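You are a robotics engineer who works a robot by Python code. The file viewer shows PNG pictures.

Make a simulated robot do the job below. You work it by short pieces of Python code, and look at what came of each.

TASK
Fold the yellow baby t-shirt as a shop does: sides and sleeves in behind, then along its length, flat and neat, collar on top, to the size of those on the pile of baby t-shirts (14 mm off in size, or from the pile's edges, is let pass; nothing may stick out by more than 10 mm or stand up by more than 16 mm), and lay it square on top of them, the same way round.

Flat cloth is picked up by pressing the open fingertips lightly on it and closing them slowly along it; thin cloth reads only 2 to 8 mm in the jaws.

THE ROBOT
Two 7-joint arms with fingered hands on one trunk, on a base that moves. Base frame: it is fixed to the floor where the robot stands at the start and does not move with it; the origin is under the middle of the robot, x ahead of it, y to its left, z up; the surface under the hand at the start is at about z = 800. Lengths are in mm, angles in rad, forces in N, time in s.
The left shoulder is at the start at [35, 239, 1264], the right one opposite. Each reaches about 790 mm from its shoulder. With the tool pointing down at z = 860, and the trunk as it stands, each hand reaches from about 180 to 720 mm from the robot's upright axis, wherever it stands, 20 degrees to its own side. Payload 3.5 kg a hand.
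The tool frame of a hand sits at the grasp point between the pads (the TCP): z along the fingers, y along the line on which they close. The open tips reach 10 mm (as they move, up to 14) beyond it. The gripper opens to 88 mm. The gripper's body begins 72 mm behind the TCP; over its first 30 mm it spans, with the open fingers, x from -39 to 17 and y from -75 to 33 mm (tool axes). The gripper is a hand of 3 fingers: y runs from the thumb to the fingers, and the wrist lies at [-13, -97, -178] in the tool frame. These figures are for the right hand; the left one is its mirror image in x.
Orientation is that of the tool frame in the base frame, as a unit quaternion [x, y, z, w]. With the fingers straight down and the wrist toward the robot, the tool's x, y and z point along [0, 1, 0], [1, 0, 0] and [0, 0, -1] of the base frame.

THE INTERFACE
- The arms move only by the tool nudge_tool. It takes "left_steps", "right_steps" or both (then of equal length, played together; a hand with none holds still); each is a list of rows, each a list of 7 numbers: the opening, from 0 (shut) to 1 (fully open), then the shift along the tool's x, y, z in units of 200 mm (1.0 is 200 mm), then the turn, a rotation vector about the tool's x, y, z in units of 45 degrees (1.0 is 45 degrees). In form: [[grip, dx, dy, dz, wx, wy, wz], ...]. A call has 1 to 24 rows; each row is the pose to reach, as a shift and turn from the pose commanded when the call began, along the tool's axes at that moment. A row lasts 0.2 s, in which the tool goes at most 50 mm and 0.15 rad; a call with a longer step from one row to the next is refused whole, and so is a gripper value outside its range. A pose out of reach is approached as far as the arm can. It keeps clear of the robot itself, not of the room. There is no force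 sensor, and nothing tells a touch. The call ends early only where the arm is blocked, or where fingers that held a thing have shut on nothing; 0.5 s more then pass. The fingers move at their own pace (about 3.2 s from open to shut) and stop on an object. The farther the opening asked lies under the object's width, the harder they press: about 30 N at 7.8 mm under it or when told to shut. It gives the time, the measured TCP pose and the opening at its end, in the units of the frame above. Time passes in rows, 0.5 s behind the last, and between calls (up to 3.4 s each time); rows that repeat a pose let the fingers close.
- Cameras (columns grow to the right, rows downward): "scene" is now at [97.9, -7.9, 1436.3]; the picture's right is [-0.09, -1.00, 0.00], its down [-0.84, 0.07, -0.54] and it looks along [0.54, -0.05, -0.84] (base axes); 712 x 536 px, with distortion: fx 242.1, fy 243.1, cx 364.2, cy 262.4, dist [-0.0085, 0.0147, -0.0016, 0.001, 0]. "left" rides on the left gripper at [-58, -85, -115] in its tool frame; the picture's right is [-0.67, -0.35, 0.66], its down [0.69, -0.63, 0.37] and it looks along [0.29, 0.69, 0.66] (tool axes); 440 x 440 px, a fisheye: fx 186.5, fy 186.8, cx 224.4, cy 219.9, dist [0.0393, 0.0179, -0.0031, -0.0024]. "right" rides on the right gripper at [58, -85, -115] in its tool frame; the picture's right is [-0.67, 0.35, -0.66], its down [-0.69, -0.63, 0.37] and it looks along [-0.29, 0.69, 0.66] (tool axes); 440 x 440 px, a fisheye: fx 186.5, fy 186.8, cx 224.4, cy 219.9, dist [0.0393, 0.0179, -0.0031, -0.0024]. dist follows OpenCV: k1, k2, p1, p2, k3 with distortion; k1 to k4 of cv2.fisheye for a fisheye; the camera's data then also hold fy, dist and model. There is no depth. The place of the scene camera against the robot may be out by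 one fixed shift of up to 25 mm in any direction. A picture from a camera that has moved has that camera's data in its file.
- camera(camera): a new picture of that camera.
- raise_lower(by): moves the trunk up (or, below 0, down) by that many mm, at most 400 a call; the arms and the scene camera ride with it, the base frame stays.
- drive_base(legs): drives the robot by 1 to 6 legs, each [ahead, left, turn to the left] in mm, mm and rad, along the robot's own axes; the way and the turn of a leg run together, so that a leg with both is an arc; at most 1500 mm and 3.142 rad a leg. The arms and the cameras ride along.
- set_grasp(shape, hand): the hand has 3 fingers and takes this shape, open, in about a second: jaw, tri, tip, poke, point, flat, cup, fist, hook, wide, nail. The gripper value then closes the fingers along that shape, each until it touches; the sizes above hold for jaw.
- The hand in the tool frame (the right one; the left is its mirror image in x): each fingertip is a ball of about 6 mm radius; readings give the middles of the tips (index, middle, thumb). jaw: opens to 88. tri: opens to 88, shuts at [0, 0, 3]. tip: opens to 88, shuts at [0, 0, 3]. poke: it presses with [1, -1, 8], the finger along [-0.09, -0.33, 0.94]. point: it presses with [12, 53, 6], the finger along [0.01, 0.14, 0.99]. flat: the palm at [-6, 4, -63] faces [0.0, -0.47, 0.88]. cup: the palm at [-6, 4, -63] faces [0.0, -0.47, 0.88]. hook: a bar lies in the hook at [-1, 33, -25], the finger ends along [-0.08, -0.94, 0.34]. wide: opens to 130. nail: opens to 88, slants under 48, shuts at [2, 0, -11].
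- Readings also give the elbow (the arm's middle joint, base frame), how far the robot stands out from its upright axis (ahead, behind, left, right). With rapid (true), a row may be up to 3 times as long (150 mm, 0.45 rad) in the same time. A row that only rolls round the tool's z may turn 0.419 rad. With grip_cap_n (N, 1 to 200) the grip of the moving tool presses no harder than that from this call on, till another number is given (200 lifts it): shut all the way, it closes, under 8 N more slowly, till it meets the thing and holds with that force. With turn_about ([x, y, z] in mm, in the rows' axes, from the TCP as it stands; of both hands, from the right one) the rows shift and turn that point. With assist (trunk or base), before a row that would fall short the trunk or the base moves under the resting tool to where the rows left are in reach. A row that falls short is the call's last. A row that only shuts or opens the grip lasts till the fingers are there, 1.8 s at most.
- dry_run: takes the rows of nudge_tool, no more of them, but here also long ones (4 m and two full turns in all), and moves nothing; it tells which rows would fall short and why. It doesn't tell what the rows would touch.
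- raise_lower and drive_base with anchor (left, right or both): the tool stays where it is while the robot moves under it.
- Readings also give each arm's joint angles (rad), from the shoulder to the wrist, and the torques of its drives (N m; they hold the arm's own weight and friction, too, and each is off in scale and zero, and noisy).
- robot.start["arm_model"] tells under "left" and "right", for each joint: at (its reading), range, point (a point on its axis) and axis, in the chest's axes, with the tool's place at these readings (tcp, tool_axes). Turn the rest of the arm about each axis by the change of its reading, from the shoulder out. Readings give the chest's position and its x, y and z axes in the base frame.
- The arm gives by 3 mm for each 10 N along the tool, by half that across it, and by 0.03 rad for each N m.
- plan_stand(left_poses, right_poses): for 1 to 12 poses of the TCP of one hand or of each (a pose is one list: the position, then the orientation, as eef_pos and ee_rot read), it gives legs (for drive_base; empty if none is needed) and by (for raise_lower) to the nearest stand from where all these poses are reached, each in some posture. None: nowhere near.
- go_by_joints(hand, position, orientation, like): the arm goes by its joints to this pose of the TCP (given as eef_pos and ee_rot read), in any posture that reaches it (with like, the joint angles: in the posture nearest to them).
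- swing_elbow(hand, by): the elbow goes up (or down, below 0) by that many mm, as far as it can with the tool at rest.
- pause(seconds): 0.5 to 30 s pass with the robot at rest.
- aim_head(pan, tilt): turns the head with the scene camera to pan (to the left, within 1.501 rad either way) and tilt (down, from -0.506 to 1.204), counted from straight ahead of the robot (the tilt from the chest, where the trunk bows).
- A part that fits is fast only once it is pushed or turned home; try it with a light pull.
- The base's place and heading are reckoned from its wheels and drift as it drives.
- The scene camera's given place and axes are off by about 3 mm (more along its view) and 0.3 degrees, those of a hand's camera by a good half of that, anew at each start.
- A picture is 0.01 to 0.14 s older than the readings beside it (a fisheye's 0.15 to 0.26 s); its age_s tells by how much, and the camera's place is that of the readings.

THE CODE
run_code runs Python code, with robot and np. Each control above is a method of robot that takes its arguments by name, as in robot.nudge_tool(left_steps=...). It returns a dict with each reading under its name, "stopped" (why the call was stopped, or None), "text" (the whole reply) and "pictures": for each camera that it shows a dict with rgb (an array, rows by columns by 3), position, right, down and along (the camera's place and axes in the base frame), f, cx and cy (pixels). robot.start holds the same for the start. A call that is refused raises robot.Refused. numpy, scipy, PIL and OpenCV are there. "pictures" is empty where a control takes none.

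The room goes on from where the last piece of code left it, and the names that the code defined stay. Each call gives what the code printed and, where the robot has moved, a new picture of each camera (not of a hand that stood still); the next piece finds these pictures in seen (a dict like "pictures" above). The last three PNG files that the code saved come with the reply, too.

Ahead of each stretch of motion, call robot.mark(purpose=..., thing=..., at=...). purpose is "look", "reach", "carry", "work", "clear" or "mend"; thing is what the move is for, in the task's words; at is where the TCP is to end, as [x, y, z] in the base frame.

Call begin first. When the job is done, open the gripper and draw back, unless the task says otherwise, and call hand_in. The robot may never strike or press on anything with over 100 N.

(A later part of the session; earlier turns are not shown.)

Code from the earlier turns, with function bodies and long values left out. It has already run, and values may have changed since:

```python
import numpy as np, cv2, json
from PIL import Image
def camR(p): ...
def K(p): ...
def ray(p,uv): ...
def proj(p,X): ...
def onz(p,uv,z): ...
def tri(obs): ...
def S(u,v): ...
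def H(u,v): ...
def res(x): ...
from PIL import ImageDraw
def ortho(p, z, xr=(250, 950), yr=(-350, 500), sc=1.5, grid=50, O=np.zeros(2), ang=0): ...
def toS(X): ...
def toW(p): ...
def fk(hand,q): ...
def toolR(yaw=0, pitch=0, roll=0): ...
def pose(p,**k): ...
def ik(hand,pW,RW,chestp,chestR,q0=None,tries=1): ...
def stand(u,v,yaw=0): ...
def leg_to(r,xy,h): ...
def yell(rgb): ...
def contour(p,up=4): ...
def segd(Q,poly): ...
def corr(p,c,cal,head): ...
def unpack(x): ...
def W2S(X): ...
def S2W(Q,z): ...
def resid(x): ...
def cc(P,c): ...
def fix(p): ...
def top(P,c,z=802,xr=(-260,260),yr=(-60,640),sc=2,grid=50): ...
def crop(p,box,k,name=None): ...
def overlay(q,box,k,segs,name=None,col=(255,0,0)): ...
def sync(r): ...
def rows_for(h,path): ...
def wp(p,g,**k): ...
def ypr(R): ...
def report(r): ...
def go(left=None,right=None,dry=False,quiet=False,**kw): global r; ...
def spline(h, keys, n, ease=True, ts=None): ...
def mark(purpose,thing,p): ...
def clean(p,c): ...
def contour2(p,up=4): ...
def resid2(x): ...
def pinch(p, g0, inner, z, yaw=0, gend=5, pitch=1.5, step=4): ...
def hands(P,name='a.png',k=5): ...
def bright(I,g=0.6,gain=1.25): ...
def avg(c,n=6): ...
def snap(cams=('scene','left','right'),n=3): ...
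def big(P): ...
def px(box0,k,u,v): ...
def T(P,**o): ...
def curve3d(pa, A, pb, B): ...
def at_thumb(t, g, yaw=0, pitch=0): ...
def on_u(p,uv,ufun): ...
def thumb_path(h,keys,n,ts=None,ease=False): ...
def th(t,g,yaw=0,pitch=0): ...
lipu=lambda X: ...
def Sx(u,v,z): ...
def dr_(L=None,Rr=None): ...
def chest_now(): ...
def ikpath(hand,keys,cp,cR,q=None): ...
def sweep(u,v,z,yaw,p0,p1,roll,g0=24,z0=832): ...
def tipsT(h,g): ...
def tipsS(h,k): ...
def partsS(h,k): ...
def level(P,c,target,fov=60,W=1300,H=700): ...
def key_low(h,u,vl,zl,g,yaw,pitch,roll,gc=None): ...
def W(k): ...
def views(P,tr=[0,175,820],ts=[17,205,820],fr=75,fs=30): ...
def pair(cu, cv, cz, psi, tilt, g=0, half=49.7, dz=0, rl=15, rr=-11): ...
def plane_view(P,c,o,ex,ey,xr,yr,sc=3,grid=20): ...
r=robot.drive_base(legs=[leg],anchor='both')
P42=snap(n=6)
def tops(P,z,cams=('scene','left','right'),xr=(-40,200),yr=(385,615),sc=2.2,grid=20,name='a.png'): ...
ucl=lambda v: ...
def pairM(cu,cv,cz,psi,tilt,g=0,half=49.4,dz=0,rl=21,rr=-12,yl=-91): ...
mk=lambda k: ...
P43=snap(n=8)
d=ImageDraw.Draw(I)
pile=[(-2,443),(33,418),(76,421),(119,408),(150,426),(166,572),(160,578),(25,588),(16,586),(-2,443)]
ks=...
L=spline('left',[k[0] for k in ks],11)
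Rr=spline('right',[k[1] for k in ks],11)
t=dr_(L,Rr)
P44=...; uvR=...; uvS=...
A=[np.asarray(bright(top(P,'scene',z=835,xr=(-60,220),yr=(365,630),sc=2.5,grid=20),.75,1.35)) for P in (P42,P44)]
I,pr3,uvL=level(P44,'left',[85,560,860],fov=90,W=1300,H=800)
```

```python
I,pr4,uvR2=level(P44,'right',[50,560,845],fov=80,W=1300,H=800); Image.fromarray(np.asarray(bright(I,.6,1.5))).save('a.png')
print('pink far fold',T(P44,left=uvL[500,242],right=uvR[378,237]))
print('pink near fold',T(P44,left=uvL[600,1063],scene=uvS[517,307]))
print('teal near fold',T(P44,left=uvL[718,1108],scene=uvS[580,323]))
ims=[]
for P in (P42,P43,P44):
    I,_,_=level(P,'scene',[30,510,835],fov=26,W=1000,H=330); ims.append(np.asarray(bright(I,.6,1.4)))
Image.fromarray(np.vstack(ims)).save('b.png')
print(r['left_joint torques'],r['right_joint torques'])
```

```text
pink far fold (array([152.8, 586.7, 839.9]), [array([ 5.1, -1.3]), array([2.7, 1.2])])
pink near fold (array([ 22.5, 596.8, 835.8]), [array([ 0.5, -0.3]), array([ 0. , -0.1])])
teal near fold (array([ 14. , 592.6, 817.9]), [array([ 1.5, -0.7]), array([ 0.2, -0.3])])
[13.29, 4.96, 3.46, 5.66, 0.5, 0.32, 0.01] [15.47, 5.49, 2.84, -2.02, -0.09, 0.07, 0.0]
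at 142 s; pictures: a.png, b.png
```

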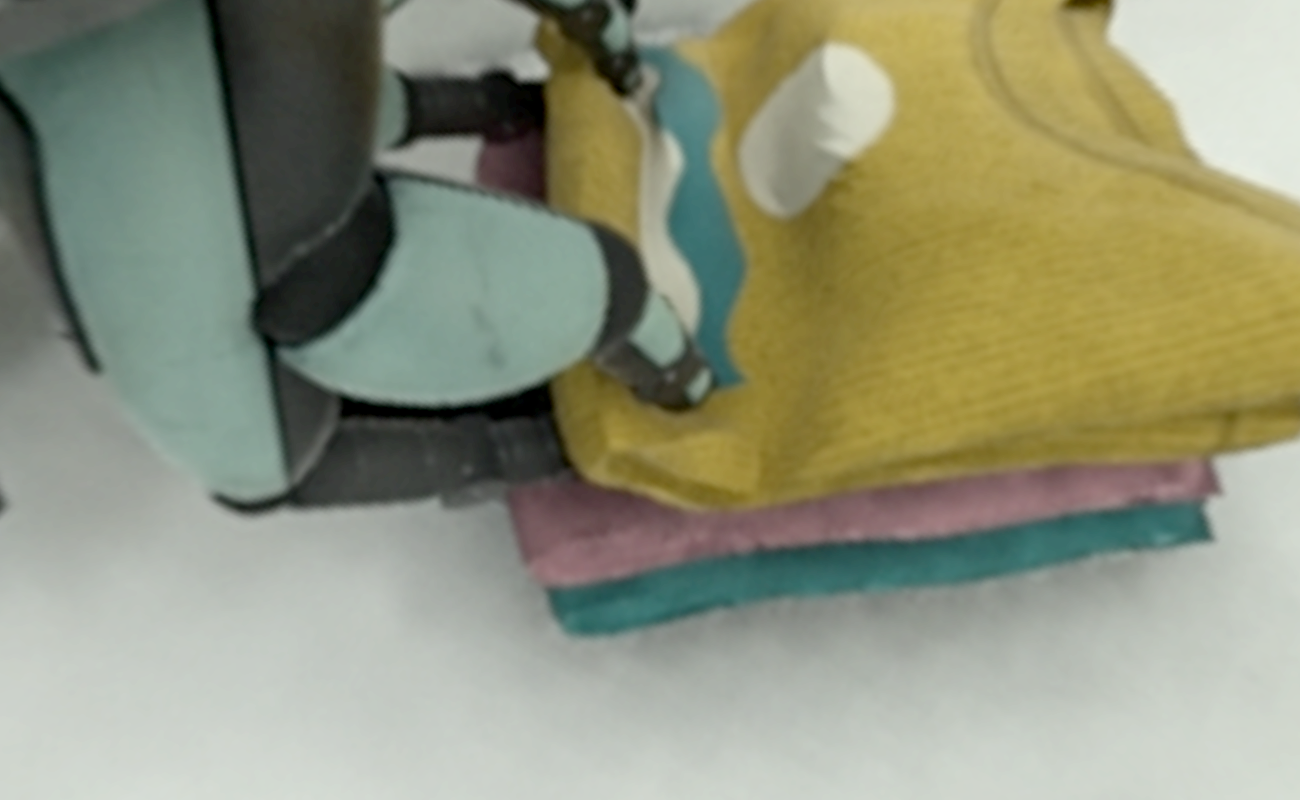

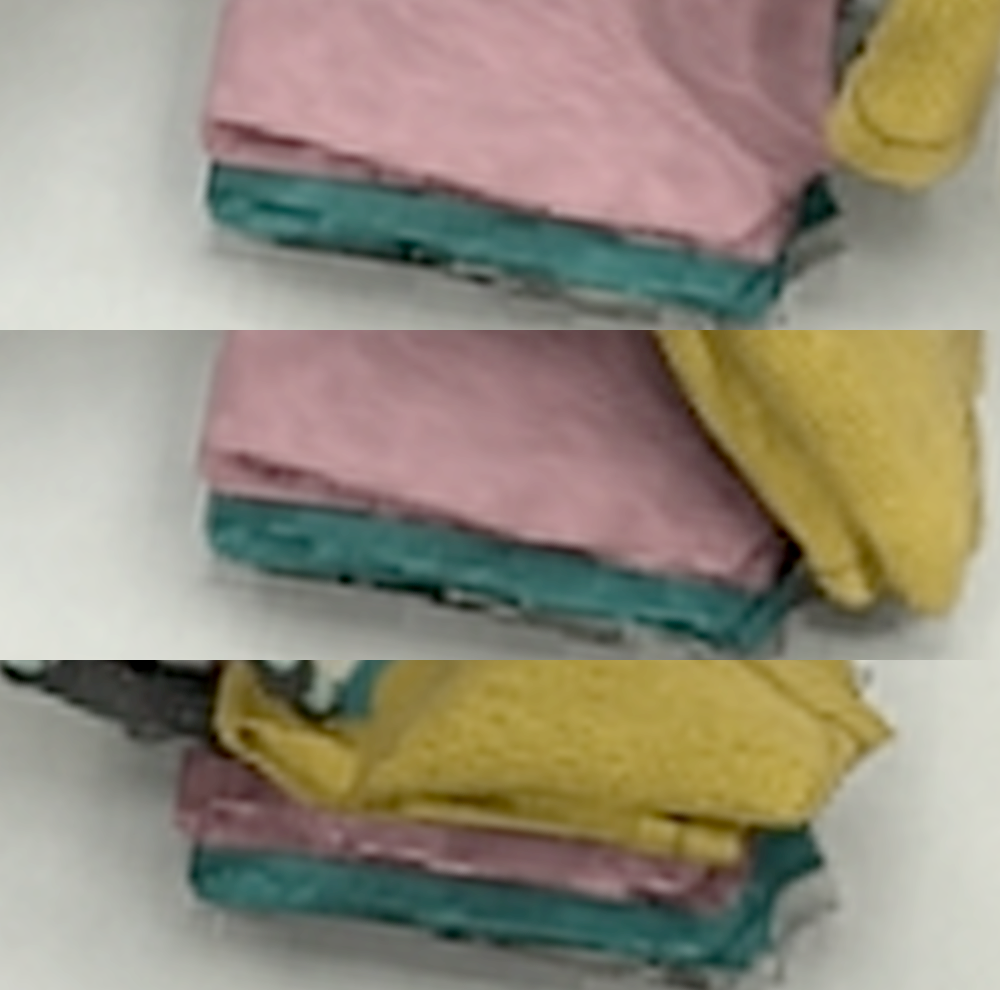

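```python
ks=[pairM(ucl(555)+3.5,555,893,-4.6,-44),pairM(ucl(537)+4,537,925,-4.6,-43)]
L=spline('left',[k[0] for k in ks],6); Rr=spline('right',[k[1] for k in ks],6)
t=dr_(L,Rr); print(t)
if t.startswith('every row'):
    mark('mend','yellow t-shirt: raise its fold end to free the pile and set it square',[89,537,925])
    go(L,Rr)
    P45=snap(n=8); pr,uvR,pr2,uvS=views(P45,tr=[70,480,860],ts=[70,500,860],fr=70,fs=36)
    I,pr3,uvL=level(P45,'left',[80,480,855],fov=65,W=1300,H=800); Image.fromarray(np.asarray(bright(I,.5,1.5))).save('d.png')
```

```text
every row is in reach
["left joints allow a turn about the tool's z of: [2.094, -0.873]", "right joints allow a turn about the tool's z of: [0.524, -0.524]"]
t 143.9 stopped None chest z 1149.9
left S [138.5 534.9 924.8] cmd [138.7 533.  925. ] ypr [-96.   43.1  21.2] open 6.9 q [0.88, 0.34, -0.2, 1.1, 2.18, -1.35, -1.19]
    tips [[132.9, 525.4, 927.1], [147.2, 526.3, 930.5], [138.5, 538.7, 918.4]] tool [[-6.2, 8.9, 3.1], [8.5, 9.5, 4.4], [-1.1, -7.1, 1.8]] tq [13.71, 3.96, 4.36, 5.07, 0.72, 0.32, -0.04]
right S [ 39.7 541.6 924.9] cmd [ 40.2 541.  925. ] ypr [ 83.6 -43.4 -11.9] open 6.3 q [2.0, 0.18, -1.85, 1.09, 2.31, -1.44, 0.04]
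    tips [[37.0, 546.5, 915.9], [49.2, 548.2, 917.5], [38.8, 535.3, 928.1]] tool [[3.9, 9.5, 2.6], [-8.5, 10.6, 1.9], [0.6, -6.8, 1.9]] tq [15.53, 6.19, 3.31, -2.55, -0.01, -0.15, -0.05]
at 144 s; pictures: scene, right, left, b.png, c.png, d.png
```

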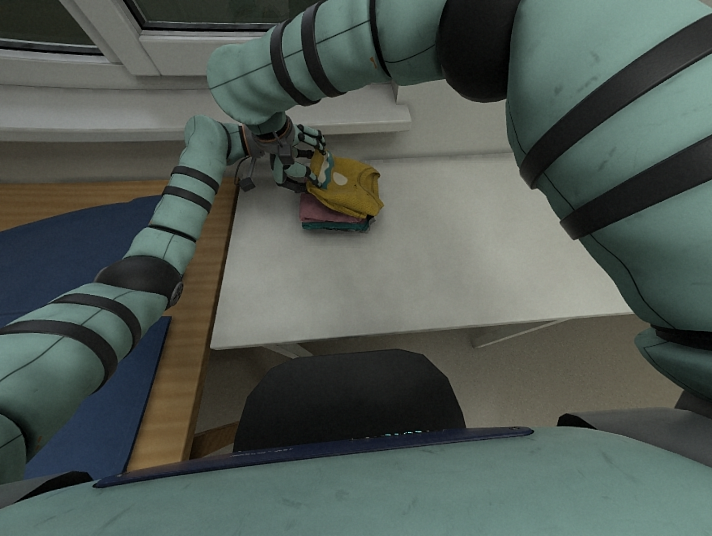

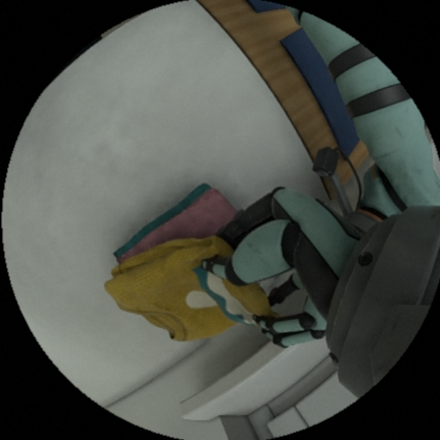

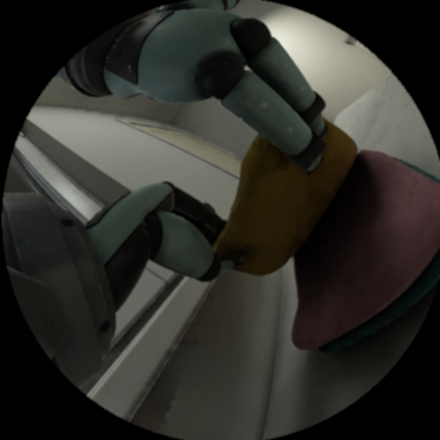

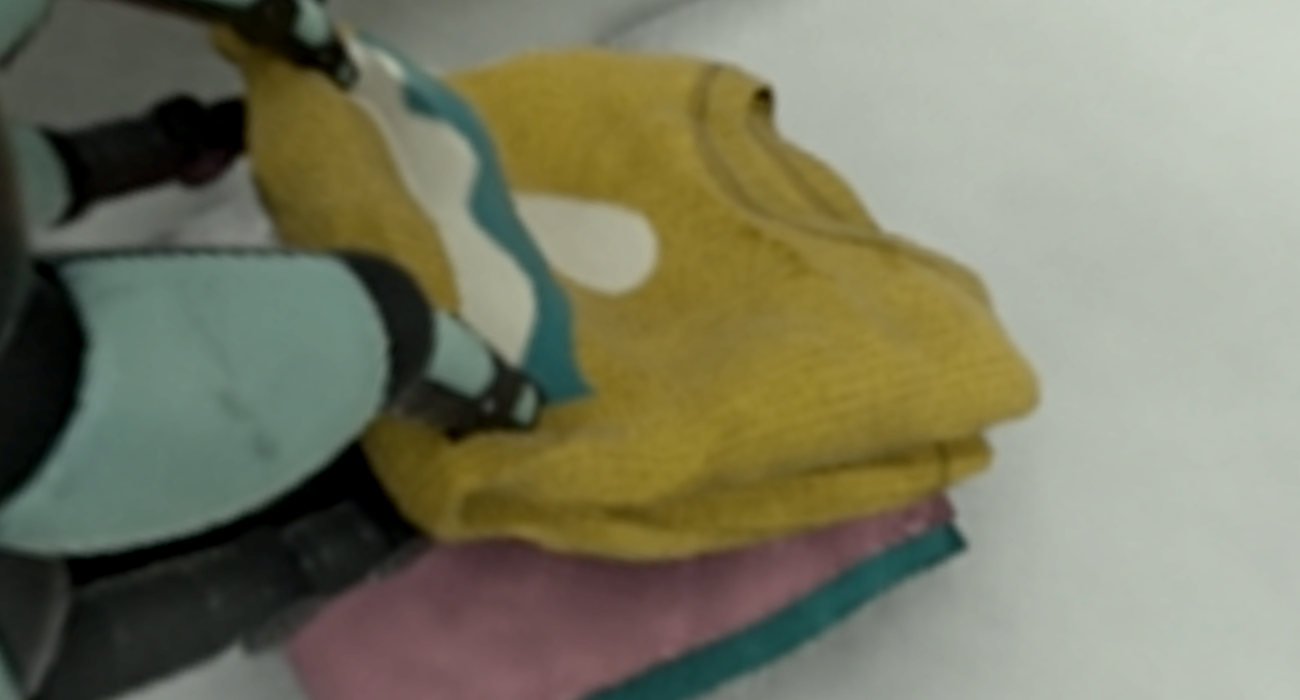

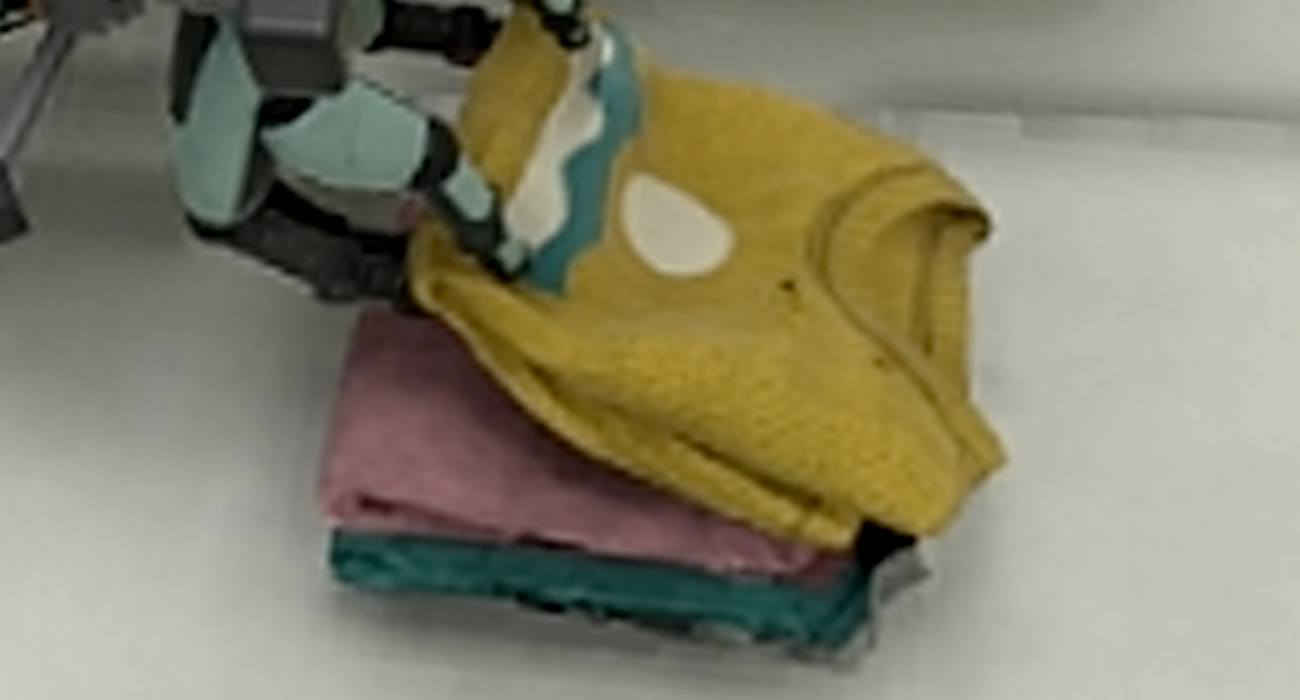

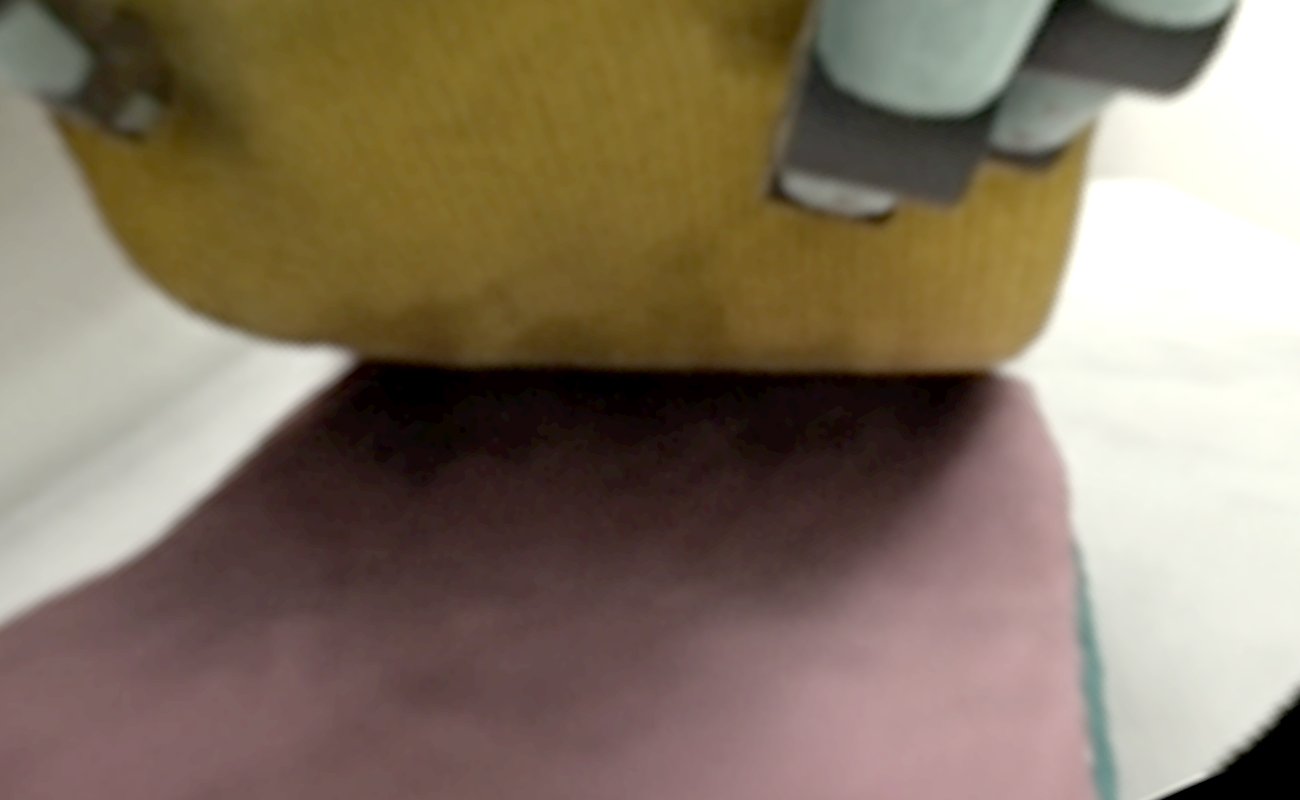

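```python
for nme,a,b in (('far tip',(92,768),(228,992)),('near tip',(290,985),(462,1006)),('near shoulder',(390,1040),(532,938)),('hem near',(455,992),(538,856)),('hem near seam',(470,948),(528,803)),('spot right',(250,658),(238,734)),('teal print near',(392,592),(292,563)),('near fold corner',(525,425),(290,412)),('far fold corner',(30,213),(10,512)),('pink near shoulder',(522,955),(582,838)),('teal corner',(546,968),(634,852))):
    print(nme,T(P45,right=uvR[a],scene=uvS[b]))
A=[np.asarray(bright(top(P,'scene',z=845,xr=(-60,220),yr=(365,630),sc=2.5,grid=20),.75,1.35)) for P in (P42,P45)]
Image.fromarray(np.hstack(A)).save('a.png')
tops(P45,846,cams=('left','right'),xr=(-60,220),yr=(365,630),sc=2.5,name='b.png')
```

```text
far tip (array([124.1, 396.1, 864.7]), [array([-0.5, -1. ]), array([ 0.1, -0.7])])
near tip (array([ 31.4, 398. , 862.7]), [array([-0.2, -1. ]), array([ 0.2, -0.5])])
near shoulder (array([ -1.2, 419.1, 872.9]), [array([-0.2, -1.8]), array([ 0.5, -0.8])])
hem near (array([ -6.2, 441.4, 874.4]), [array([-0. , -1.2]), array([ 0.3, -0.5])])
hem near seam (array([ -4.6, 454.7, 877.1]), [array([-0. , -2.3]), array([ 0.6, -0.9])])
spot right (array([ 69.9, 478. , 903.1]), [array([0.8, 3. ]), array([-0.5,  1.5])])
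teal print near (array([ 30.8, 519.9, 925.1]), [array([-0.1, -1.3]), array([ 0.3, -0.5])])
near fold corner (array([ 19.5, 555.5, 936.1]), [array([ 0.6, -2.9]), array([ 0.9, -0.7])])
far fold corner (array([109.1, 540.8, 956.8]), [array([-3. , -1.2]), array([-0.8, -1.4])])
pink near shoulder (array([ -7.9, 446.3, 853.8]), [array([-0.,  1.]), array([-0.3,  0.4])])
teal corner (array([-12.5, 440.6, 837.7]), [array([ 0., -0.]), array([ 0., -0.])])
at 144 s; pictures: a.png, b.png
```

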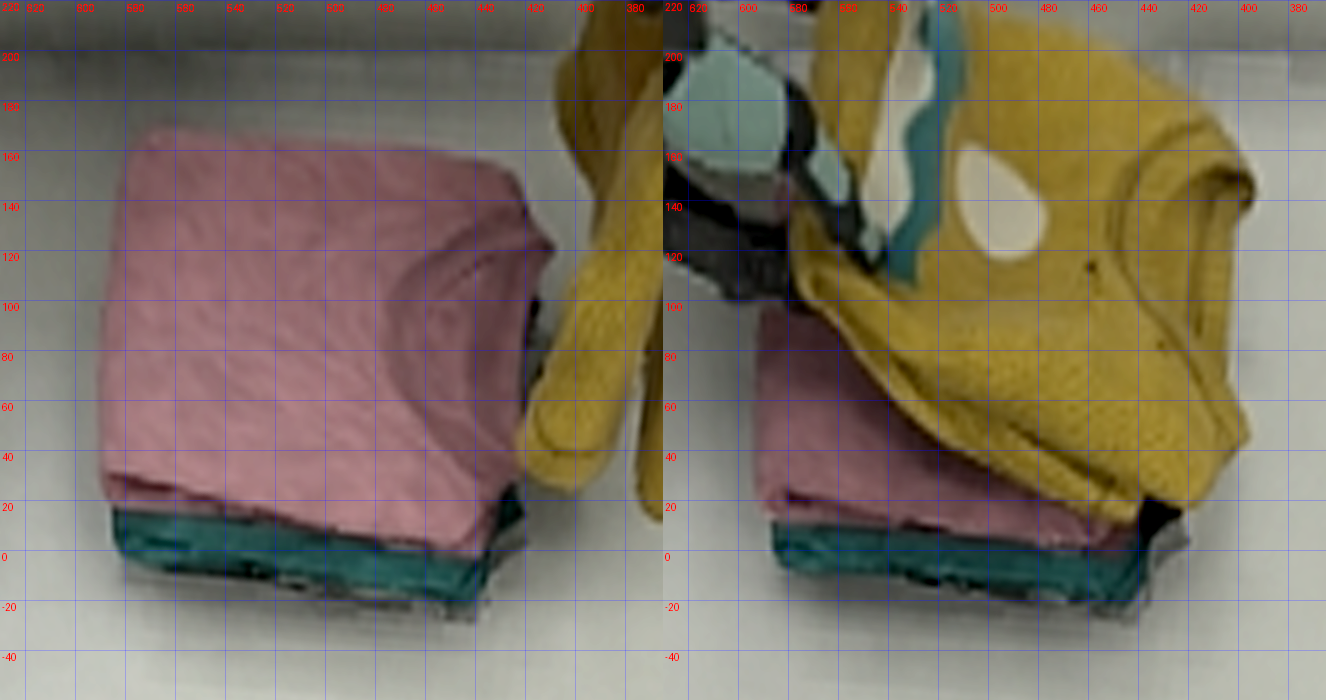

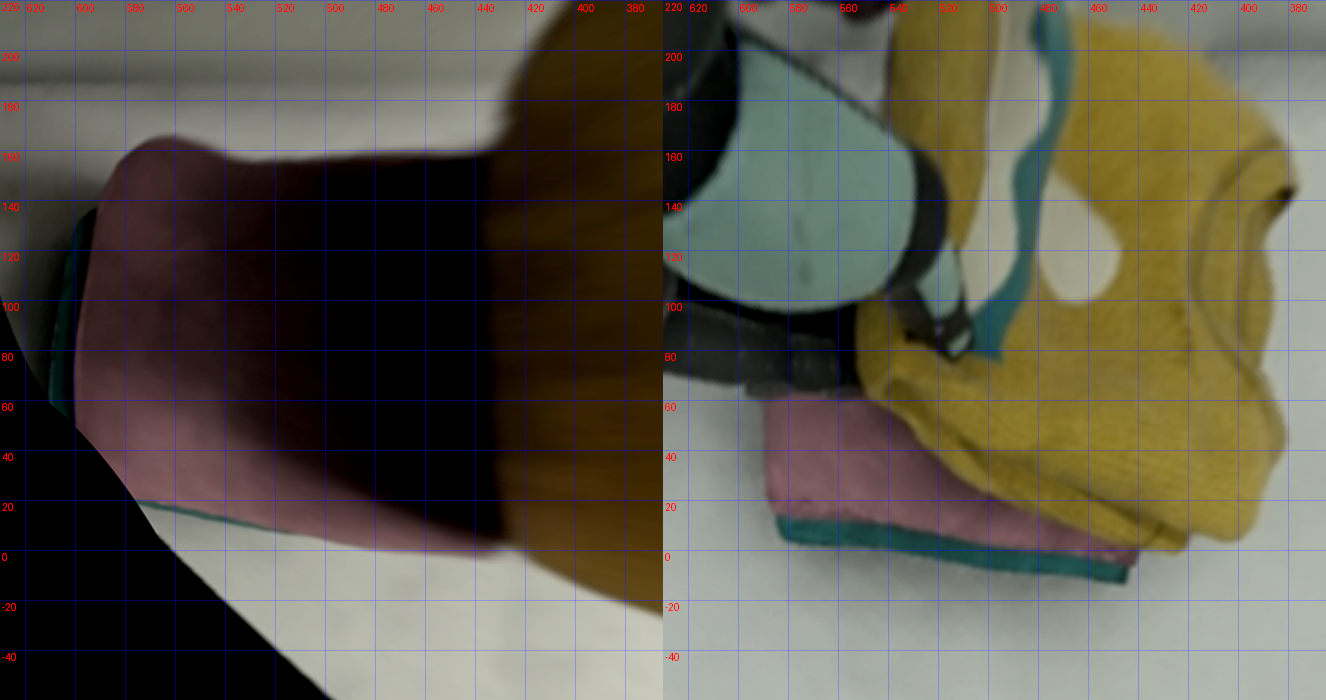

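```python
ks=[pairM(ucl(549)+5,549,918,-4.6,-44),pairM(ucl(561)+5,561,898,-4.6,-45),pairM(ucl(568)+5,568,876,-4.6,-46)]
L=spline('left',[k[0] for k in ks],8); Rr=spline('right',[k[1] for k in ks],8)
t=dr_(L,Rr); print(t)
if t.startswith('every row'):
    mark('carry','folded yellow t-shirt, laid square on the pile',[94,568,876])
    go(L,Rr)
    P46=snap(n=8); pr,uvR,pr2,uvS=views(P46,tr=[70,500,860],ts=[70,500,860],fr=80,fs=36)
    I,pr3,uvL=level(P46,'left',[85,560,860],fov=90,W=1300,H=800); Image.fromarray(np.asarray(bright(I,.55,1.6))).save('d.png')
```

```text
every row is in reach
["left joints allow a turn about the tool's z of: [0.524, -0.873]", "right joints allow a turn about the tool's z of: [0.349, 0.0]"]
t 146.7 stopped None chest z 1149.2
left S [143.1 565.4 875.8] cmd [143.1 564.  876. ] ypr [-95.4  46.2  21. ] open 6.6 q [0.87, 0.32, -0.12, 0.89, 2.29, -1.47, -1.36]
    tips [[137.5, 556.1, 878.7], [151.9, 557.2, 881.9], [143.1, 568.9, 869.2]] tool [[-6.2, 8.9, 3.1], [8.5, 9.5, 4.4], [-1.1, -7.1, 1.8]] tq [13.14, 4.59, 3.51, 5.39, 0.67, 0.31, -0.01]
right S [ 44.2 571.9 876.1] cmd [ 44.7 572.  876. ] ypr [ 83.  -46.1 -12.3] open 6.3 q [1.86, -0.04, -1.81, 0.75, 2.25, -1.54, 0.0]
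    tips [[41.5, 576.5, 866.9], [53.8, 578.2, 868.4], [43.3, 565.9, 879.6]] tool [[3.9, 9.5, 2.6], [-8.5, 10.6, 1.9], [0.6, -6.8, 1.9]] tq [15.28, 5.32, 2.67, -2.08, -0.11, -0.11, -0.03]
at 147 s; pictures: scene, right, left, b.png, c.png, d.png
```

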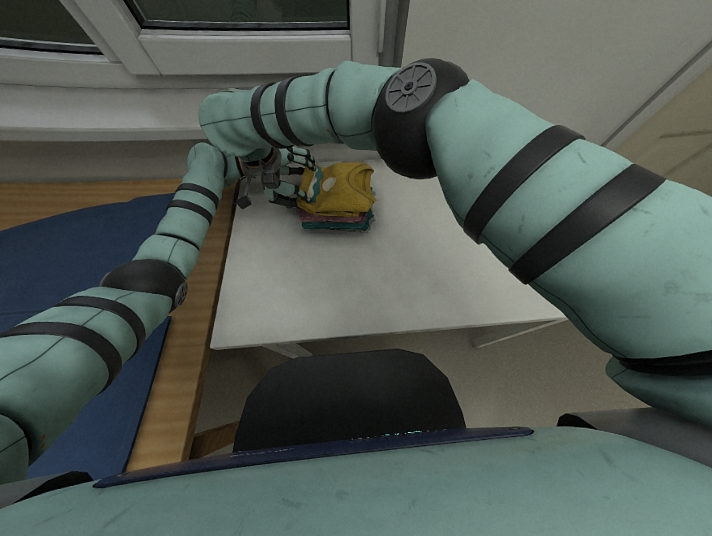

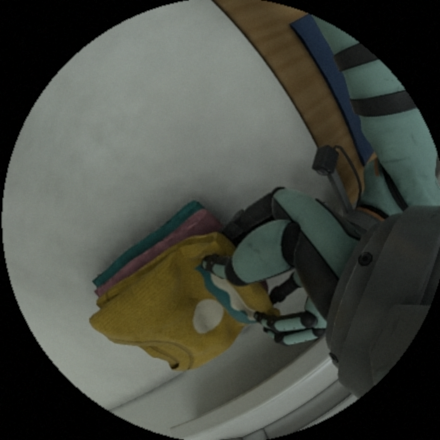

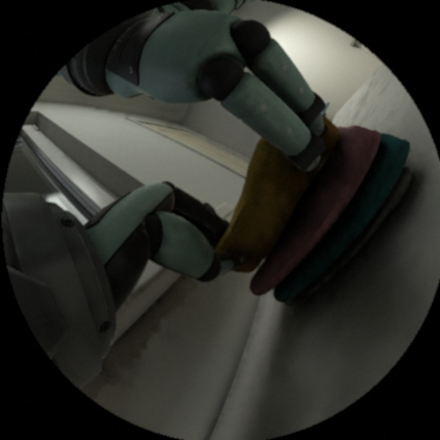

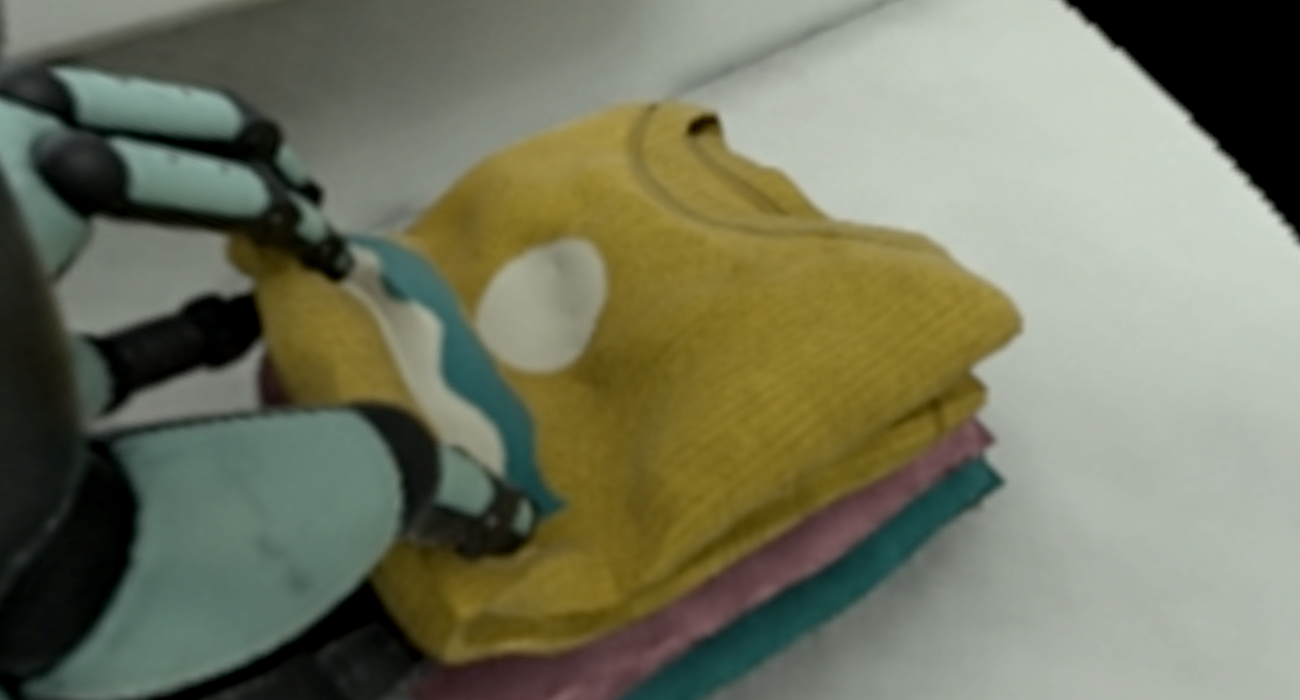

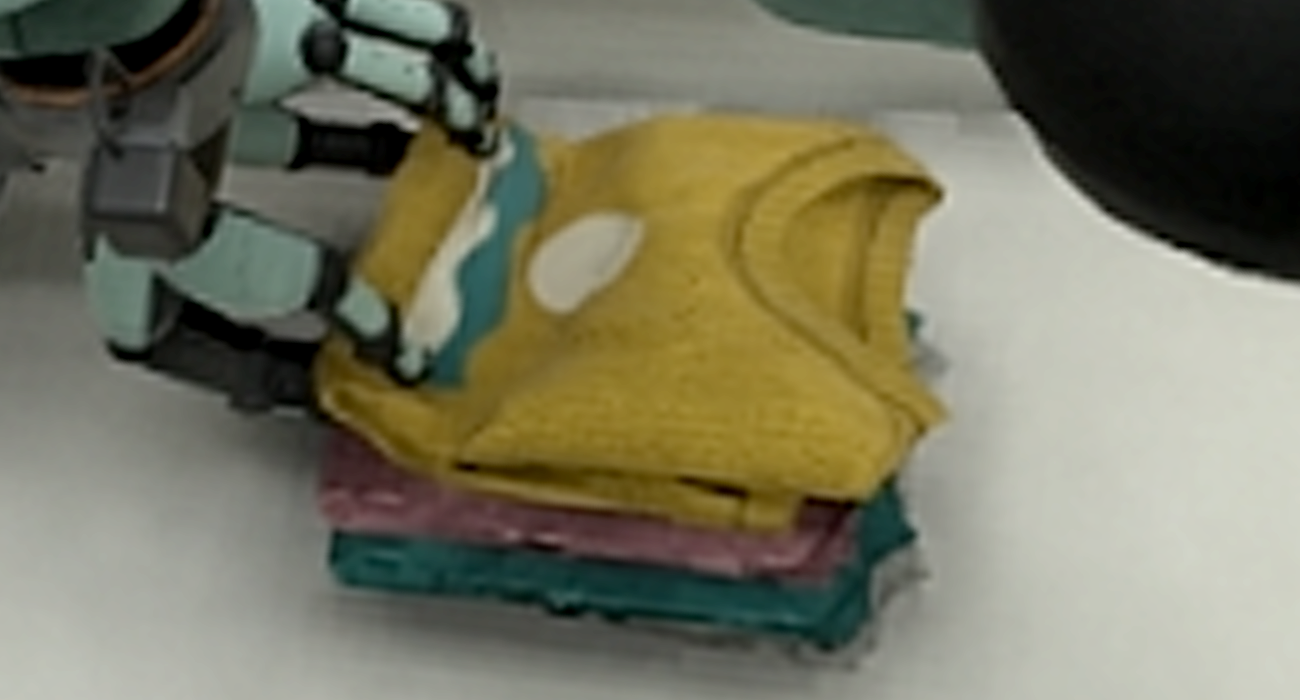

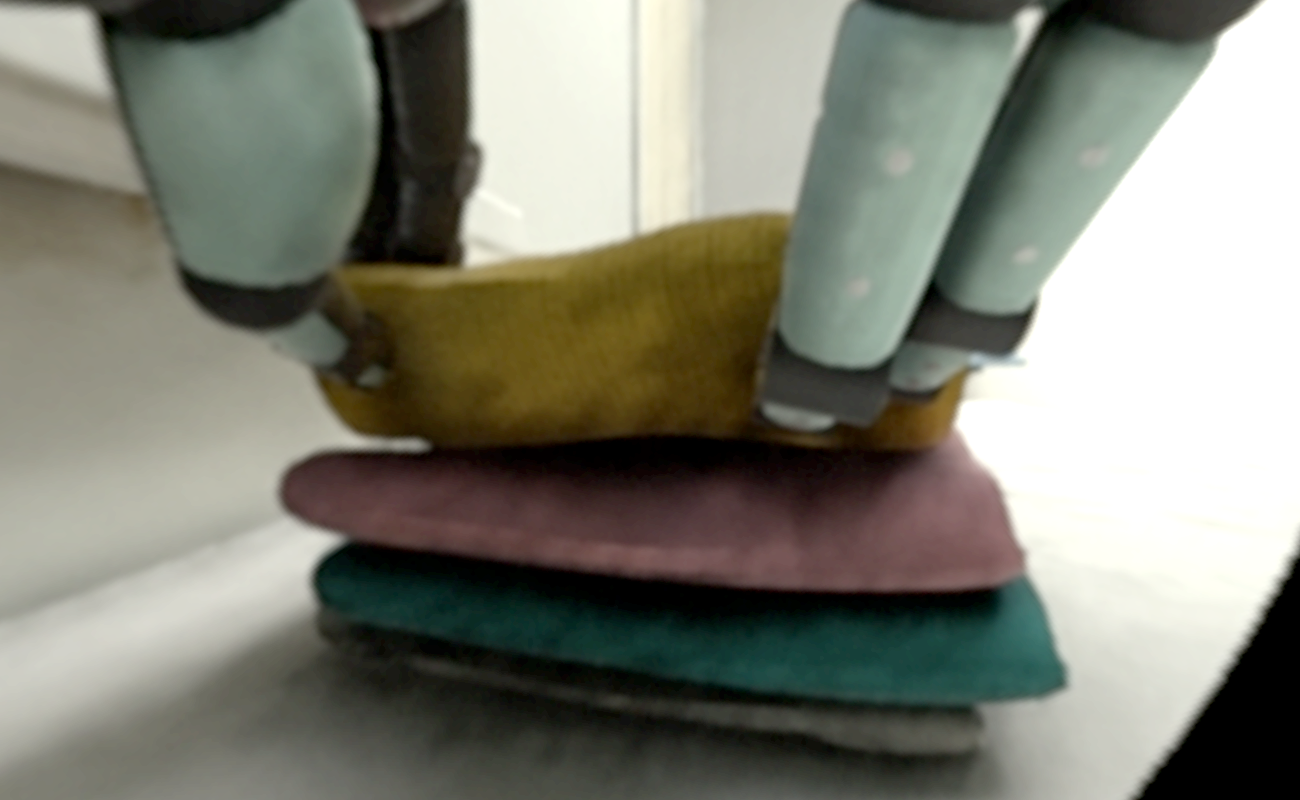

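```python
for nme,a,b in (('far tip',(118,718),(192,943)),('near tip',(243,945),(412,949)),('near shoulder',(322,1020),(495,870)),('hem near',(402,986),(525,800)),('hem near seam',(420,940),(515,748)),('teal print near',(503,566),(385,462)),('near fold corner',(645,440),(400,322)),('near kink',(597,618),(465,455)),('pink near shoulder',(441,997),(582,836)),('teal corner',(482,1004),(636,852))):
    print(nme,T(P46,right=uvR[a],scene=uvS[b]))
print('pink near fold',T(P46,left=uvL[565,1022],scene=uvS[520,323]))
print('teal near fold',T(P46,left=uvL[686,1066],scene=uvS[578,335]))
tops(P46,875,cams=('scene','right'),xr=(-60,220),yr=(365,630),sc=2.5,name='b.png')
```

```text
far tip (array([132.2, 411.7, 869.1]), [array([0.1, 0.1]), array([0., 0.])])
near tip (array([ 38.5, 415.5, 871.3]), [array([0.4, 1. ]), array([-0.1,  0.5])])
near shoulder (array([  4.1, 438.7, 878. ]), [array([0. , 0.1]), array([-0.,  0.])])
hem near (array([ -0.8, 457.2, 868.6]), [array([0.3, 1.2]), array([-0.2,  0.5])])
hem near seam (array([  2.7, 470.8, 868.8]), [array([0.1, 0.5]), array([-0.1,  0.2])])
teal print near (array([ 38.2, 551.2, 876.9]), [array([0.2, 0.7]), array([-0.1,  0.3])])
near fold corner (array([ 24.3, 586.4, 886. ]), [array([-0. , -0.8]), array([ 0.2, -0.2])])
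near kink (array([ 21.6, 552.2, 862.5]), [array([0. , 0.3]), array([-0.1,  0.1])])
pink near shoulder (array([ -4.5, 446.4, 848.3]), [array([0.3, 1.4]), array([-0.3,  0.6])])
teal corner (array([ -9.8, 441. , 830.5]), [array([0.2, 1.4]), array([-0.3,  0.6])])
pink near fold (array([ 21.1, 591.4, 837.6]), [array([ 1.6, -0.7]), array([ 0.2, -0.4])])
teal near fold (array([ 13.8, 589.5, 818.4]), [array([ 0.3, -0.1]), array([ 0. , -0.1])])
at 147 s; pictures: b.png
```

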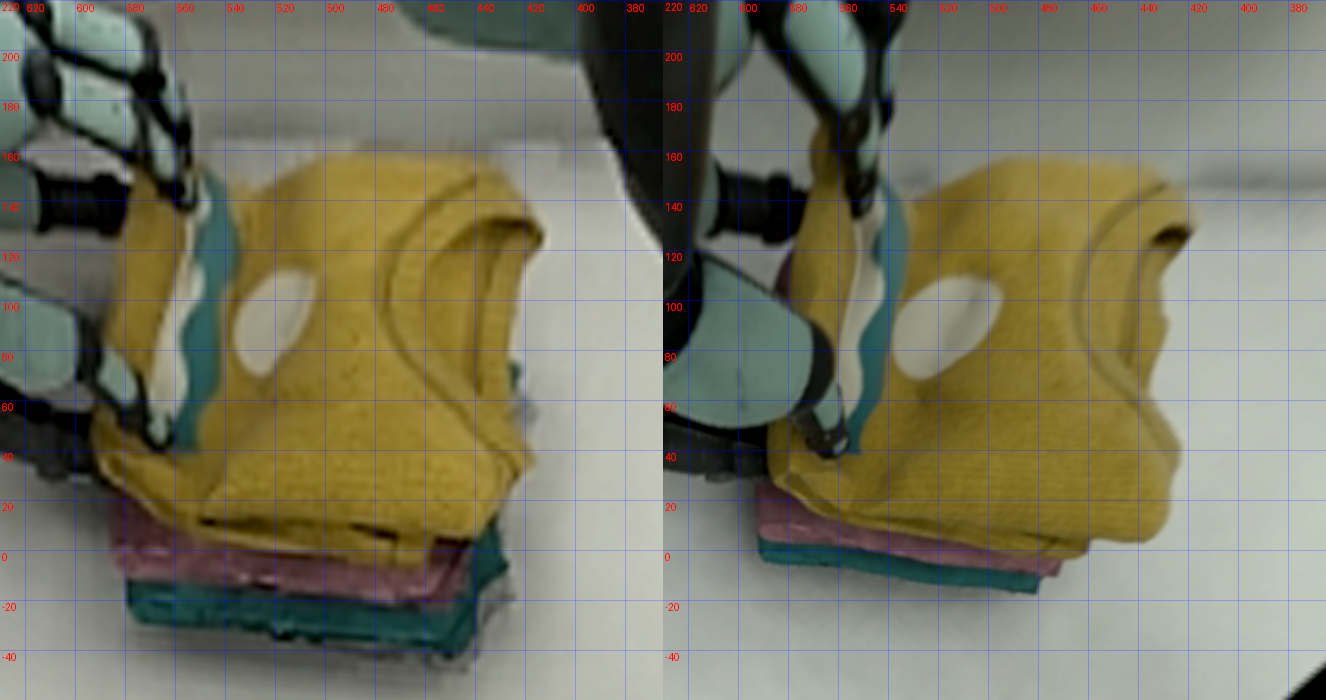

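```python
def key_low2(h,u,vl,zl,g,yaw,tilt,roll):
    # hand points toward -v by tilt; low digit: left thumb / right fingers
    pitch=tilt if h=='left' else -tilt
    return key_low(h,u,vl,zl,g,yaw,pitch,roll)
seq=[(14,0.5,-1,46),(19,4,-3,45),(24,9,-5,43),(29,15,-7,40),(34,22,-8,38),(39,29,-8,36),(42,35,-8,34)]
L=[];Rr=[]
for g,dv,dz,tl in seq:
    k,t=key_low2('left',143.1+dv*.05,569+dv,869.2+dz,g,-95.6,tl,21); L.append(mk(k)); kl=k
    k2,t2=key_low2('right',44.7+dv*.05,577+dv,867+dz,g,83.4,tl,-12); Rr.append(mk(k2)); kr=k2
    print(np.round(k,1),t.round(0).tolist(),'|',np.round(k2,1),t2.round(0).tolist())
t=dr_(L,Rr); print(t)
if t.startswith('every row'):
    mark('clear','yellow t-shirt on the pile: let go',[95,585,879])
    go(L,Rr)
    P47=snap(n=8); pr,uvR,pr2,uvS=views(P47,tr=[70,500,860],ts=[70,500,860],fr=80,fs=36)
    I,pr3,uvL=level(P47,'left',[85,560,860],fov=90,W=1300,H=800); Image.fromarray(np.asarray(bright(I,.55,1.6))).save('d.png')
```

```text
[143.1 561.6 879.9  14.  -95.6  46.   21. ] [[139.0, 549.0, 885.0], [152.0, 552.0, 889.0], [145.0, 570.0, 868.0]] | [ 44.7 571.4 878.7  14.   83.4 -46.  -12. ] [[41.0, 577.0, 866.0], [55.0, 578.0, 869.0], [44.0, 560.0, 887.0]]
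[143.3 563.1 879.5  19.  -95.6  45.   21. ] [[139.0, 549.0, 886.0], [152.0, 552.0, 890.0], [145.0, 573.0, 866.0]] | [ 44.9 573.  878.4  19.   83.4 -45.  -12. ] [[42.0, 580.0, 864.0], [55.0, 582.0, 867.0], [44.0, 560.0, 888.0]]
[143.5 565.8 878.9  24.  -95.6  43.   21. ] [[139.0, 549.0, 887.0], [152.0, 552.0, 891.0], [146.0, 578.0, 864.0]] | [ 45.2 575.7 877.8  24.   83.4 -43.  -12. ] [[42.0, 586.0, 862.0], [56.0, 586.0, 865.0], [44.0, 560.0, 889.0]]
[143.8 569.2 877.8  29.  -95.6  40.   21. ] [[139.0, 550.0, 886.0], [152.0, 553.0, 891.0], [146.0, 584.0, 862.0]] | [ 45.4 579.1 876.9  29.   83.4 -40.  -12. ] [[43.0, 592.0, 860.0], [57.0, 592.0, 863.0], [44.0, 561.0, 889.0]]
[144.2 573.7 877.8  34.  -95.6  38.   21. ] [[139.0, 553.0, 887.0], [152.0, 555.0, 892.0], [147.0, 591.0, 861.0]] | [ 45.8 583.6 877.   34.   83.4 -38.  -12. ] [[44.0, 599.0, 859.0], [57.0, 599.0, 862.0], [44.0, 563.0, 890.0]]
[144.5 578.1 878.7  39.  -95.6  36.   21. ] [[139.0, 555.0, 889.0], [152.0, 557.0, 894.0], [147.0, 598.0, 861.0]] | [ 46.2 588.  878.   39.   83.4 -36.  -12. ] [[44.0, 606.0, 859.0], [58.0, 606.0, 862.0], [44.0, 565.0, 892.0]]
[144.8 582.3 878.8  42.  -95.6  34.   21. ] [[139.0, 557.0, 889.0], [152.0, 559.0, 894.0], [148.0, 604.0, 861.0]] | [ 46.4 592.2 878.2  42.   83.4 -34.  -12. ] [[45.0, 612.0, 859.0], [58.0, 612.0, 862.0], [44.0, 568.0, 892.0]]
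every row is in reach
["left joints allow a turn about the tool's z of: [1.571, -1.396]", "right joints allow a turn about the tool's z of: [0.698, -0.349]"]
t 152.5 stopped None chest z 1149.5
left S [145.  583.9 879.1] cmd [144.8 582.3 878.8] ypr [-95.5  34.   21.1] open 40.9 q [0.87, 0.4, -0.21, 1.03, 2.14, -1.43, -1.24]
    tips [[139.6, 559.5, 890.1], [153.1, 561.8, 893.8], [148.1, 605.9, 861.6]] tool [[-4.6, 26.7, 3.3], [9.6, 25.8, 3.3], [0.1, -28.2, 2.3]] tq [13.34, 5.21, 4.45, 5.07, 0.72, 0.27, 0.0]
right S [ 46.3 592.1 878.5] cmd [ 46.4 592.2 878.2] ypr [ 83.1 -34.1 -12.1] open 40.3 q [1.83, 0.08, -1.7, 0.93, 2.09, -1.34, 0.02]
    tips [[44.7, 612.0, 860.4], [59.0, 611.7, 863.7], [43.5, 568.6, 891.3]] tool [[4.7, 26.3, 3.1], [-9.9, 25.6, 2.7], [0.5, -26.8, 2.6]] tq [15.01, 5.38, 3.25, -1.84, -0.07, -0.07, -0.05]
at 153 s; pictures: scene, right, left, b.png, c.png, d.png
```

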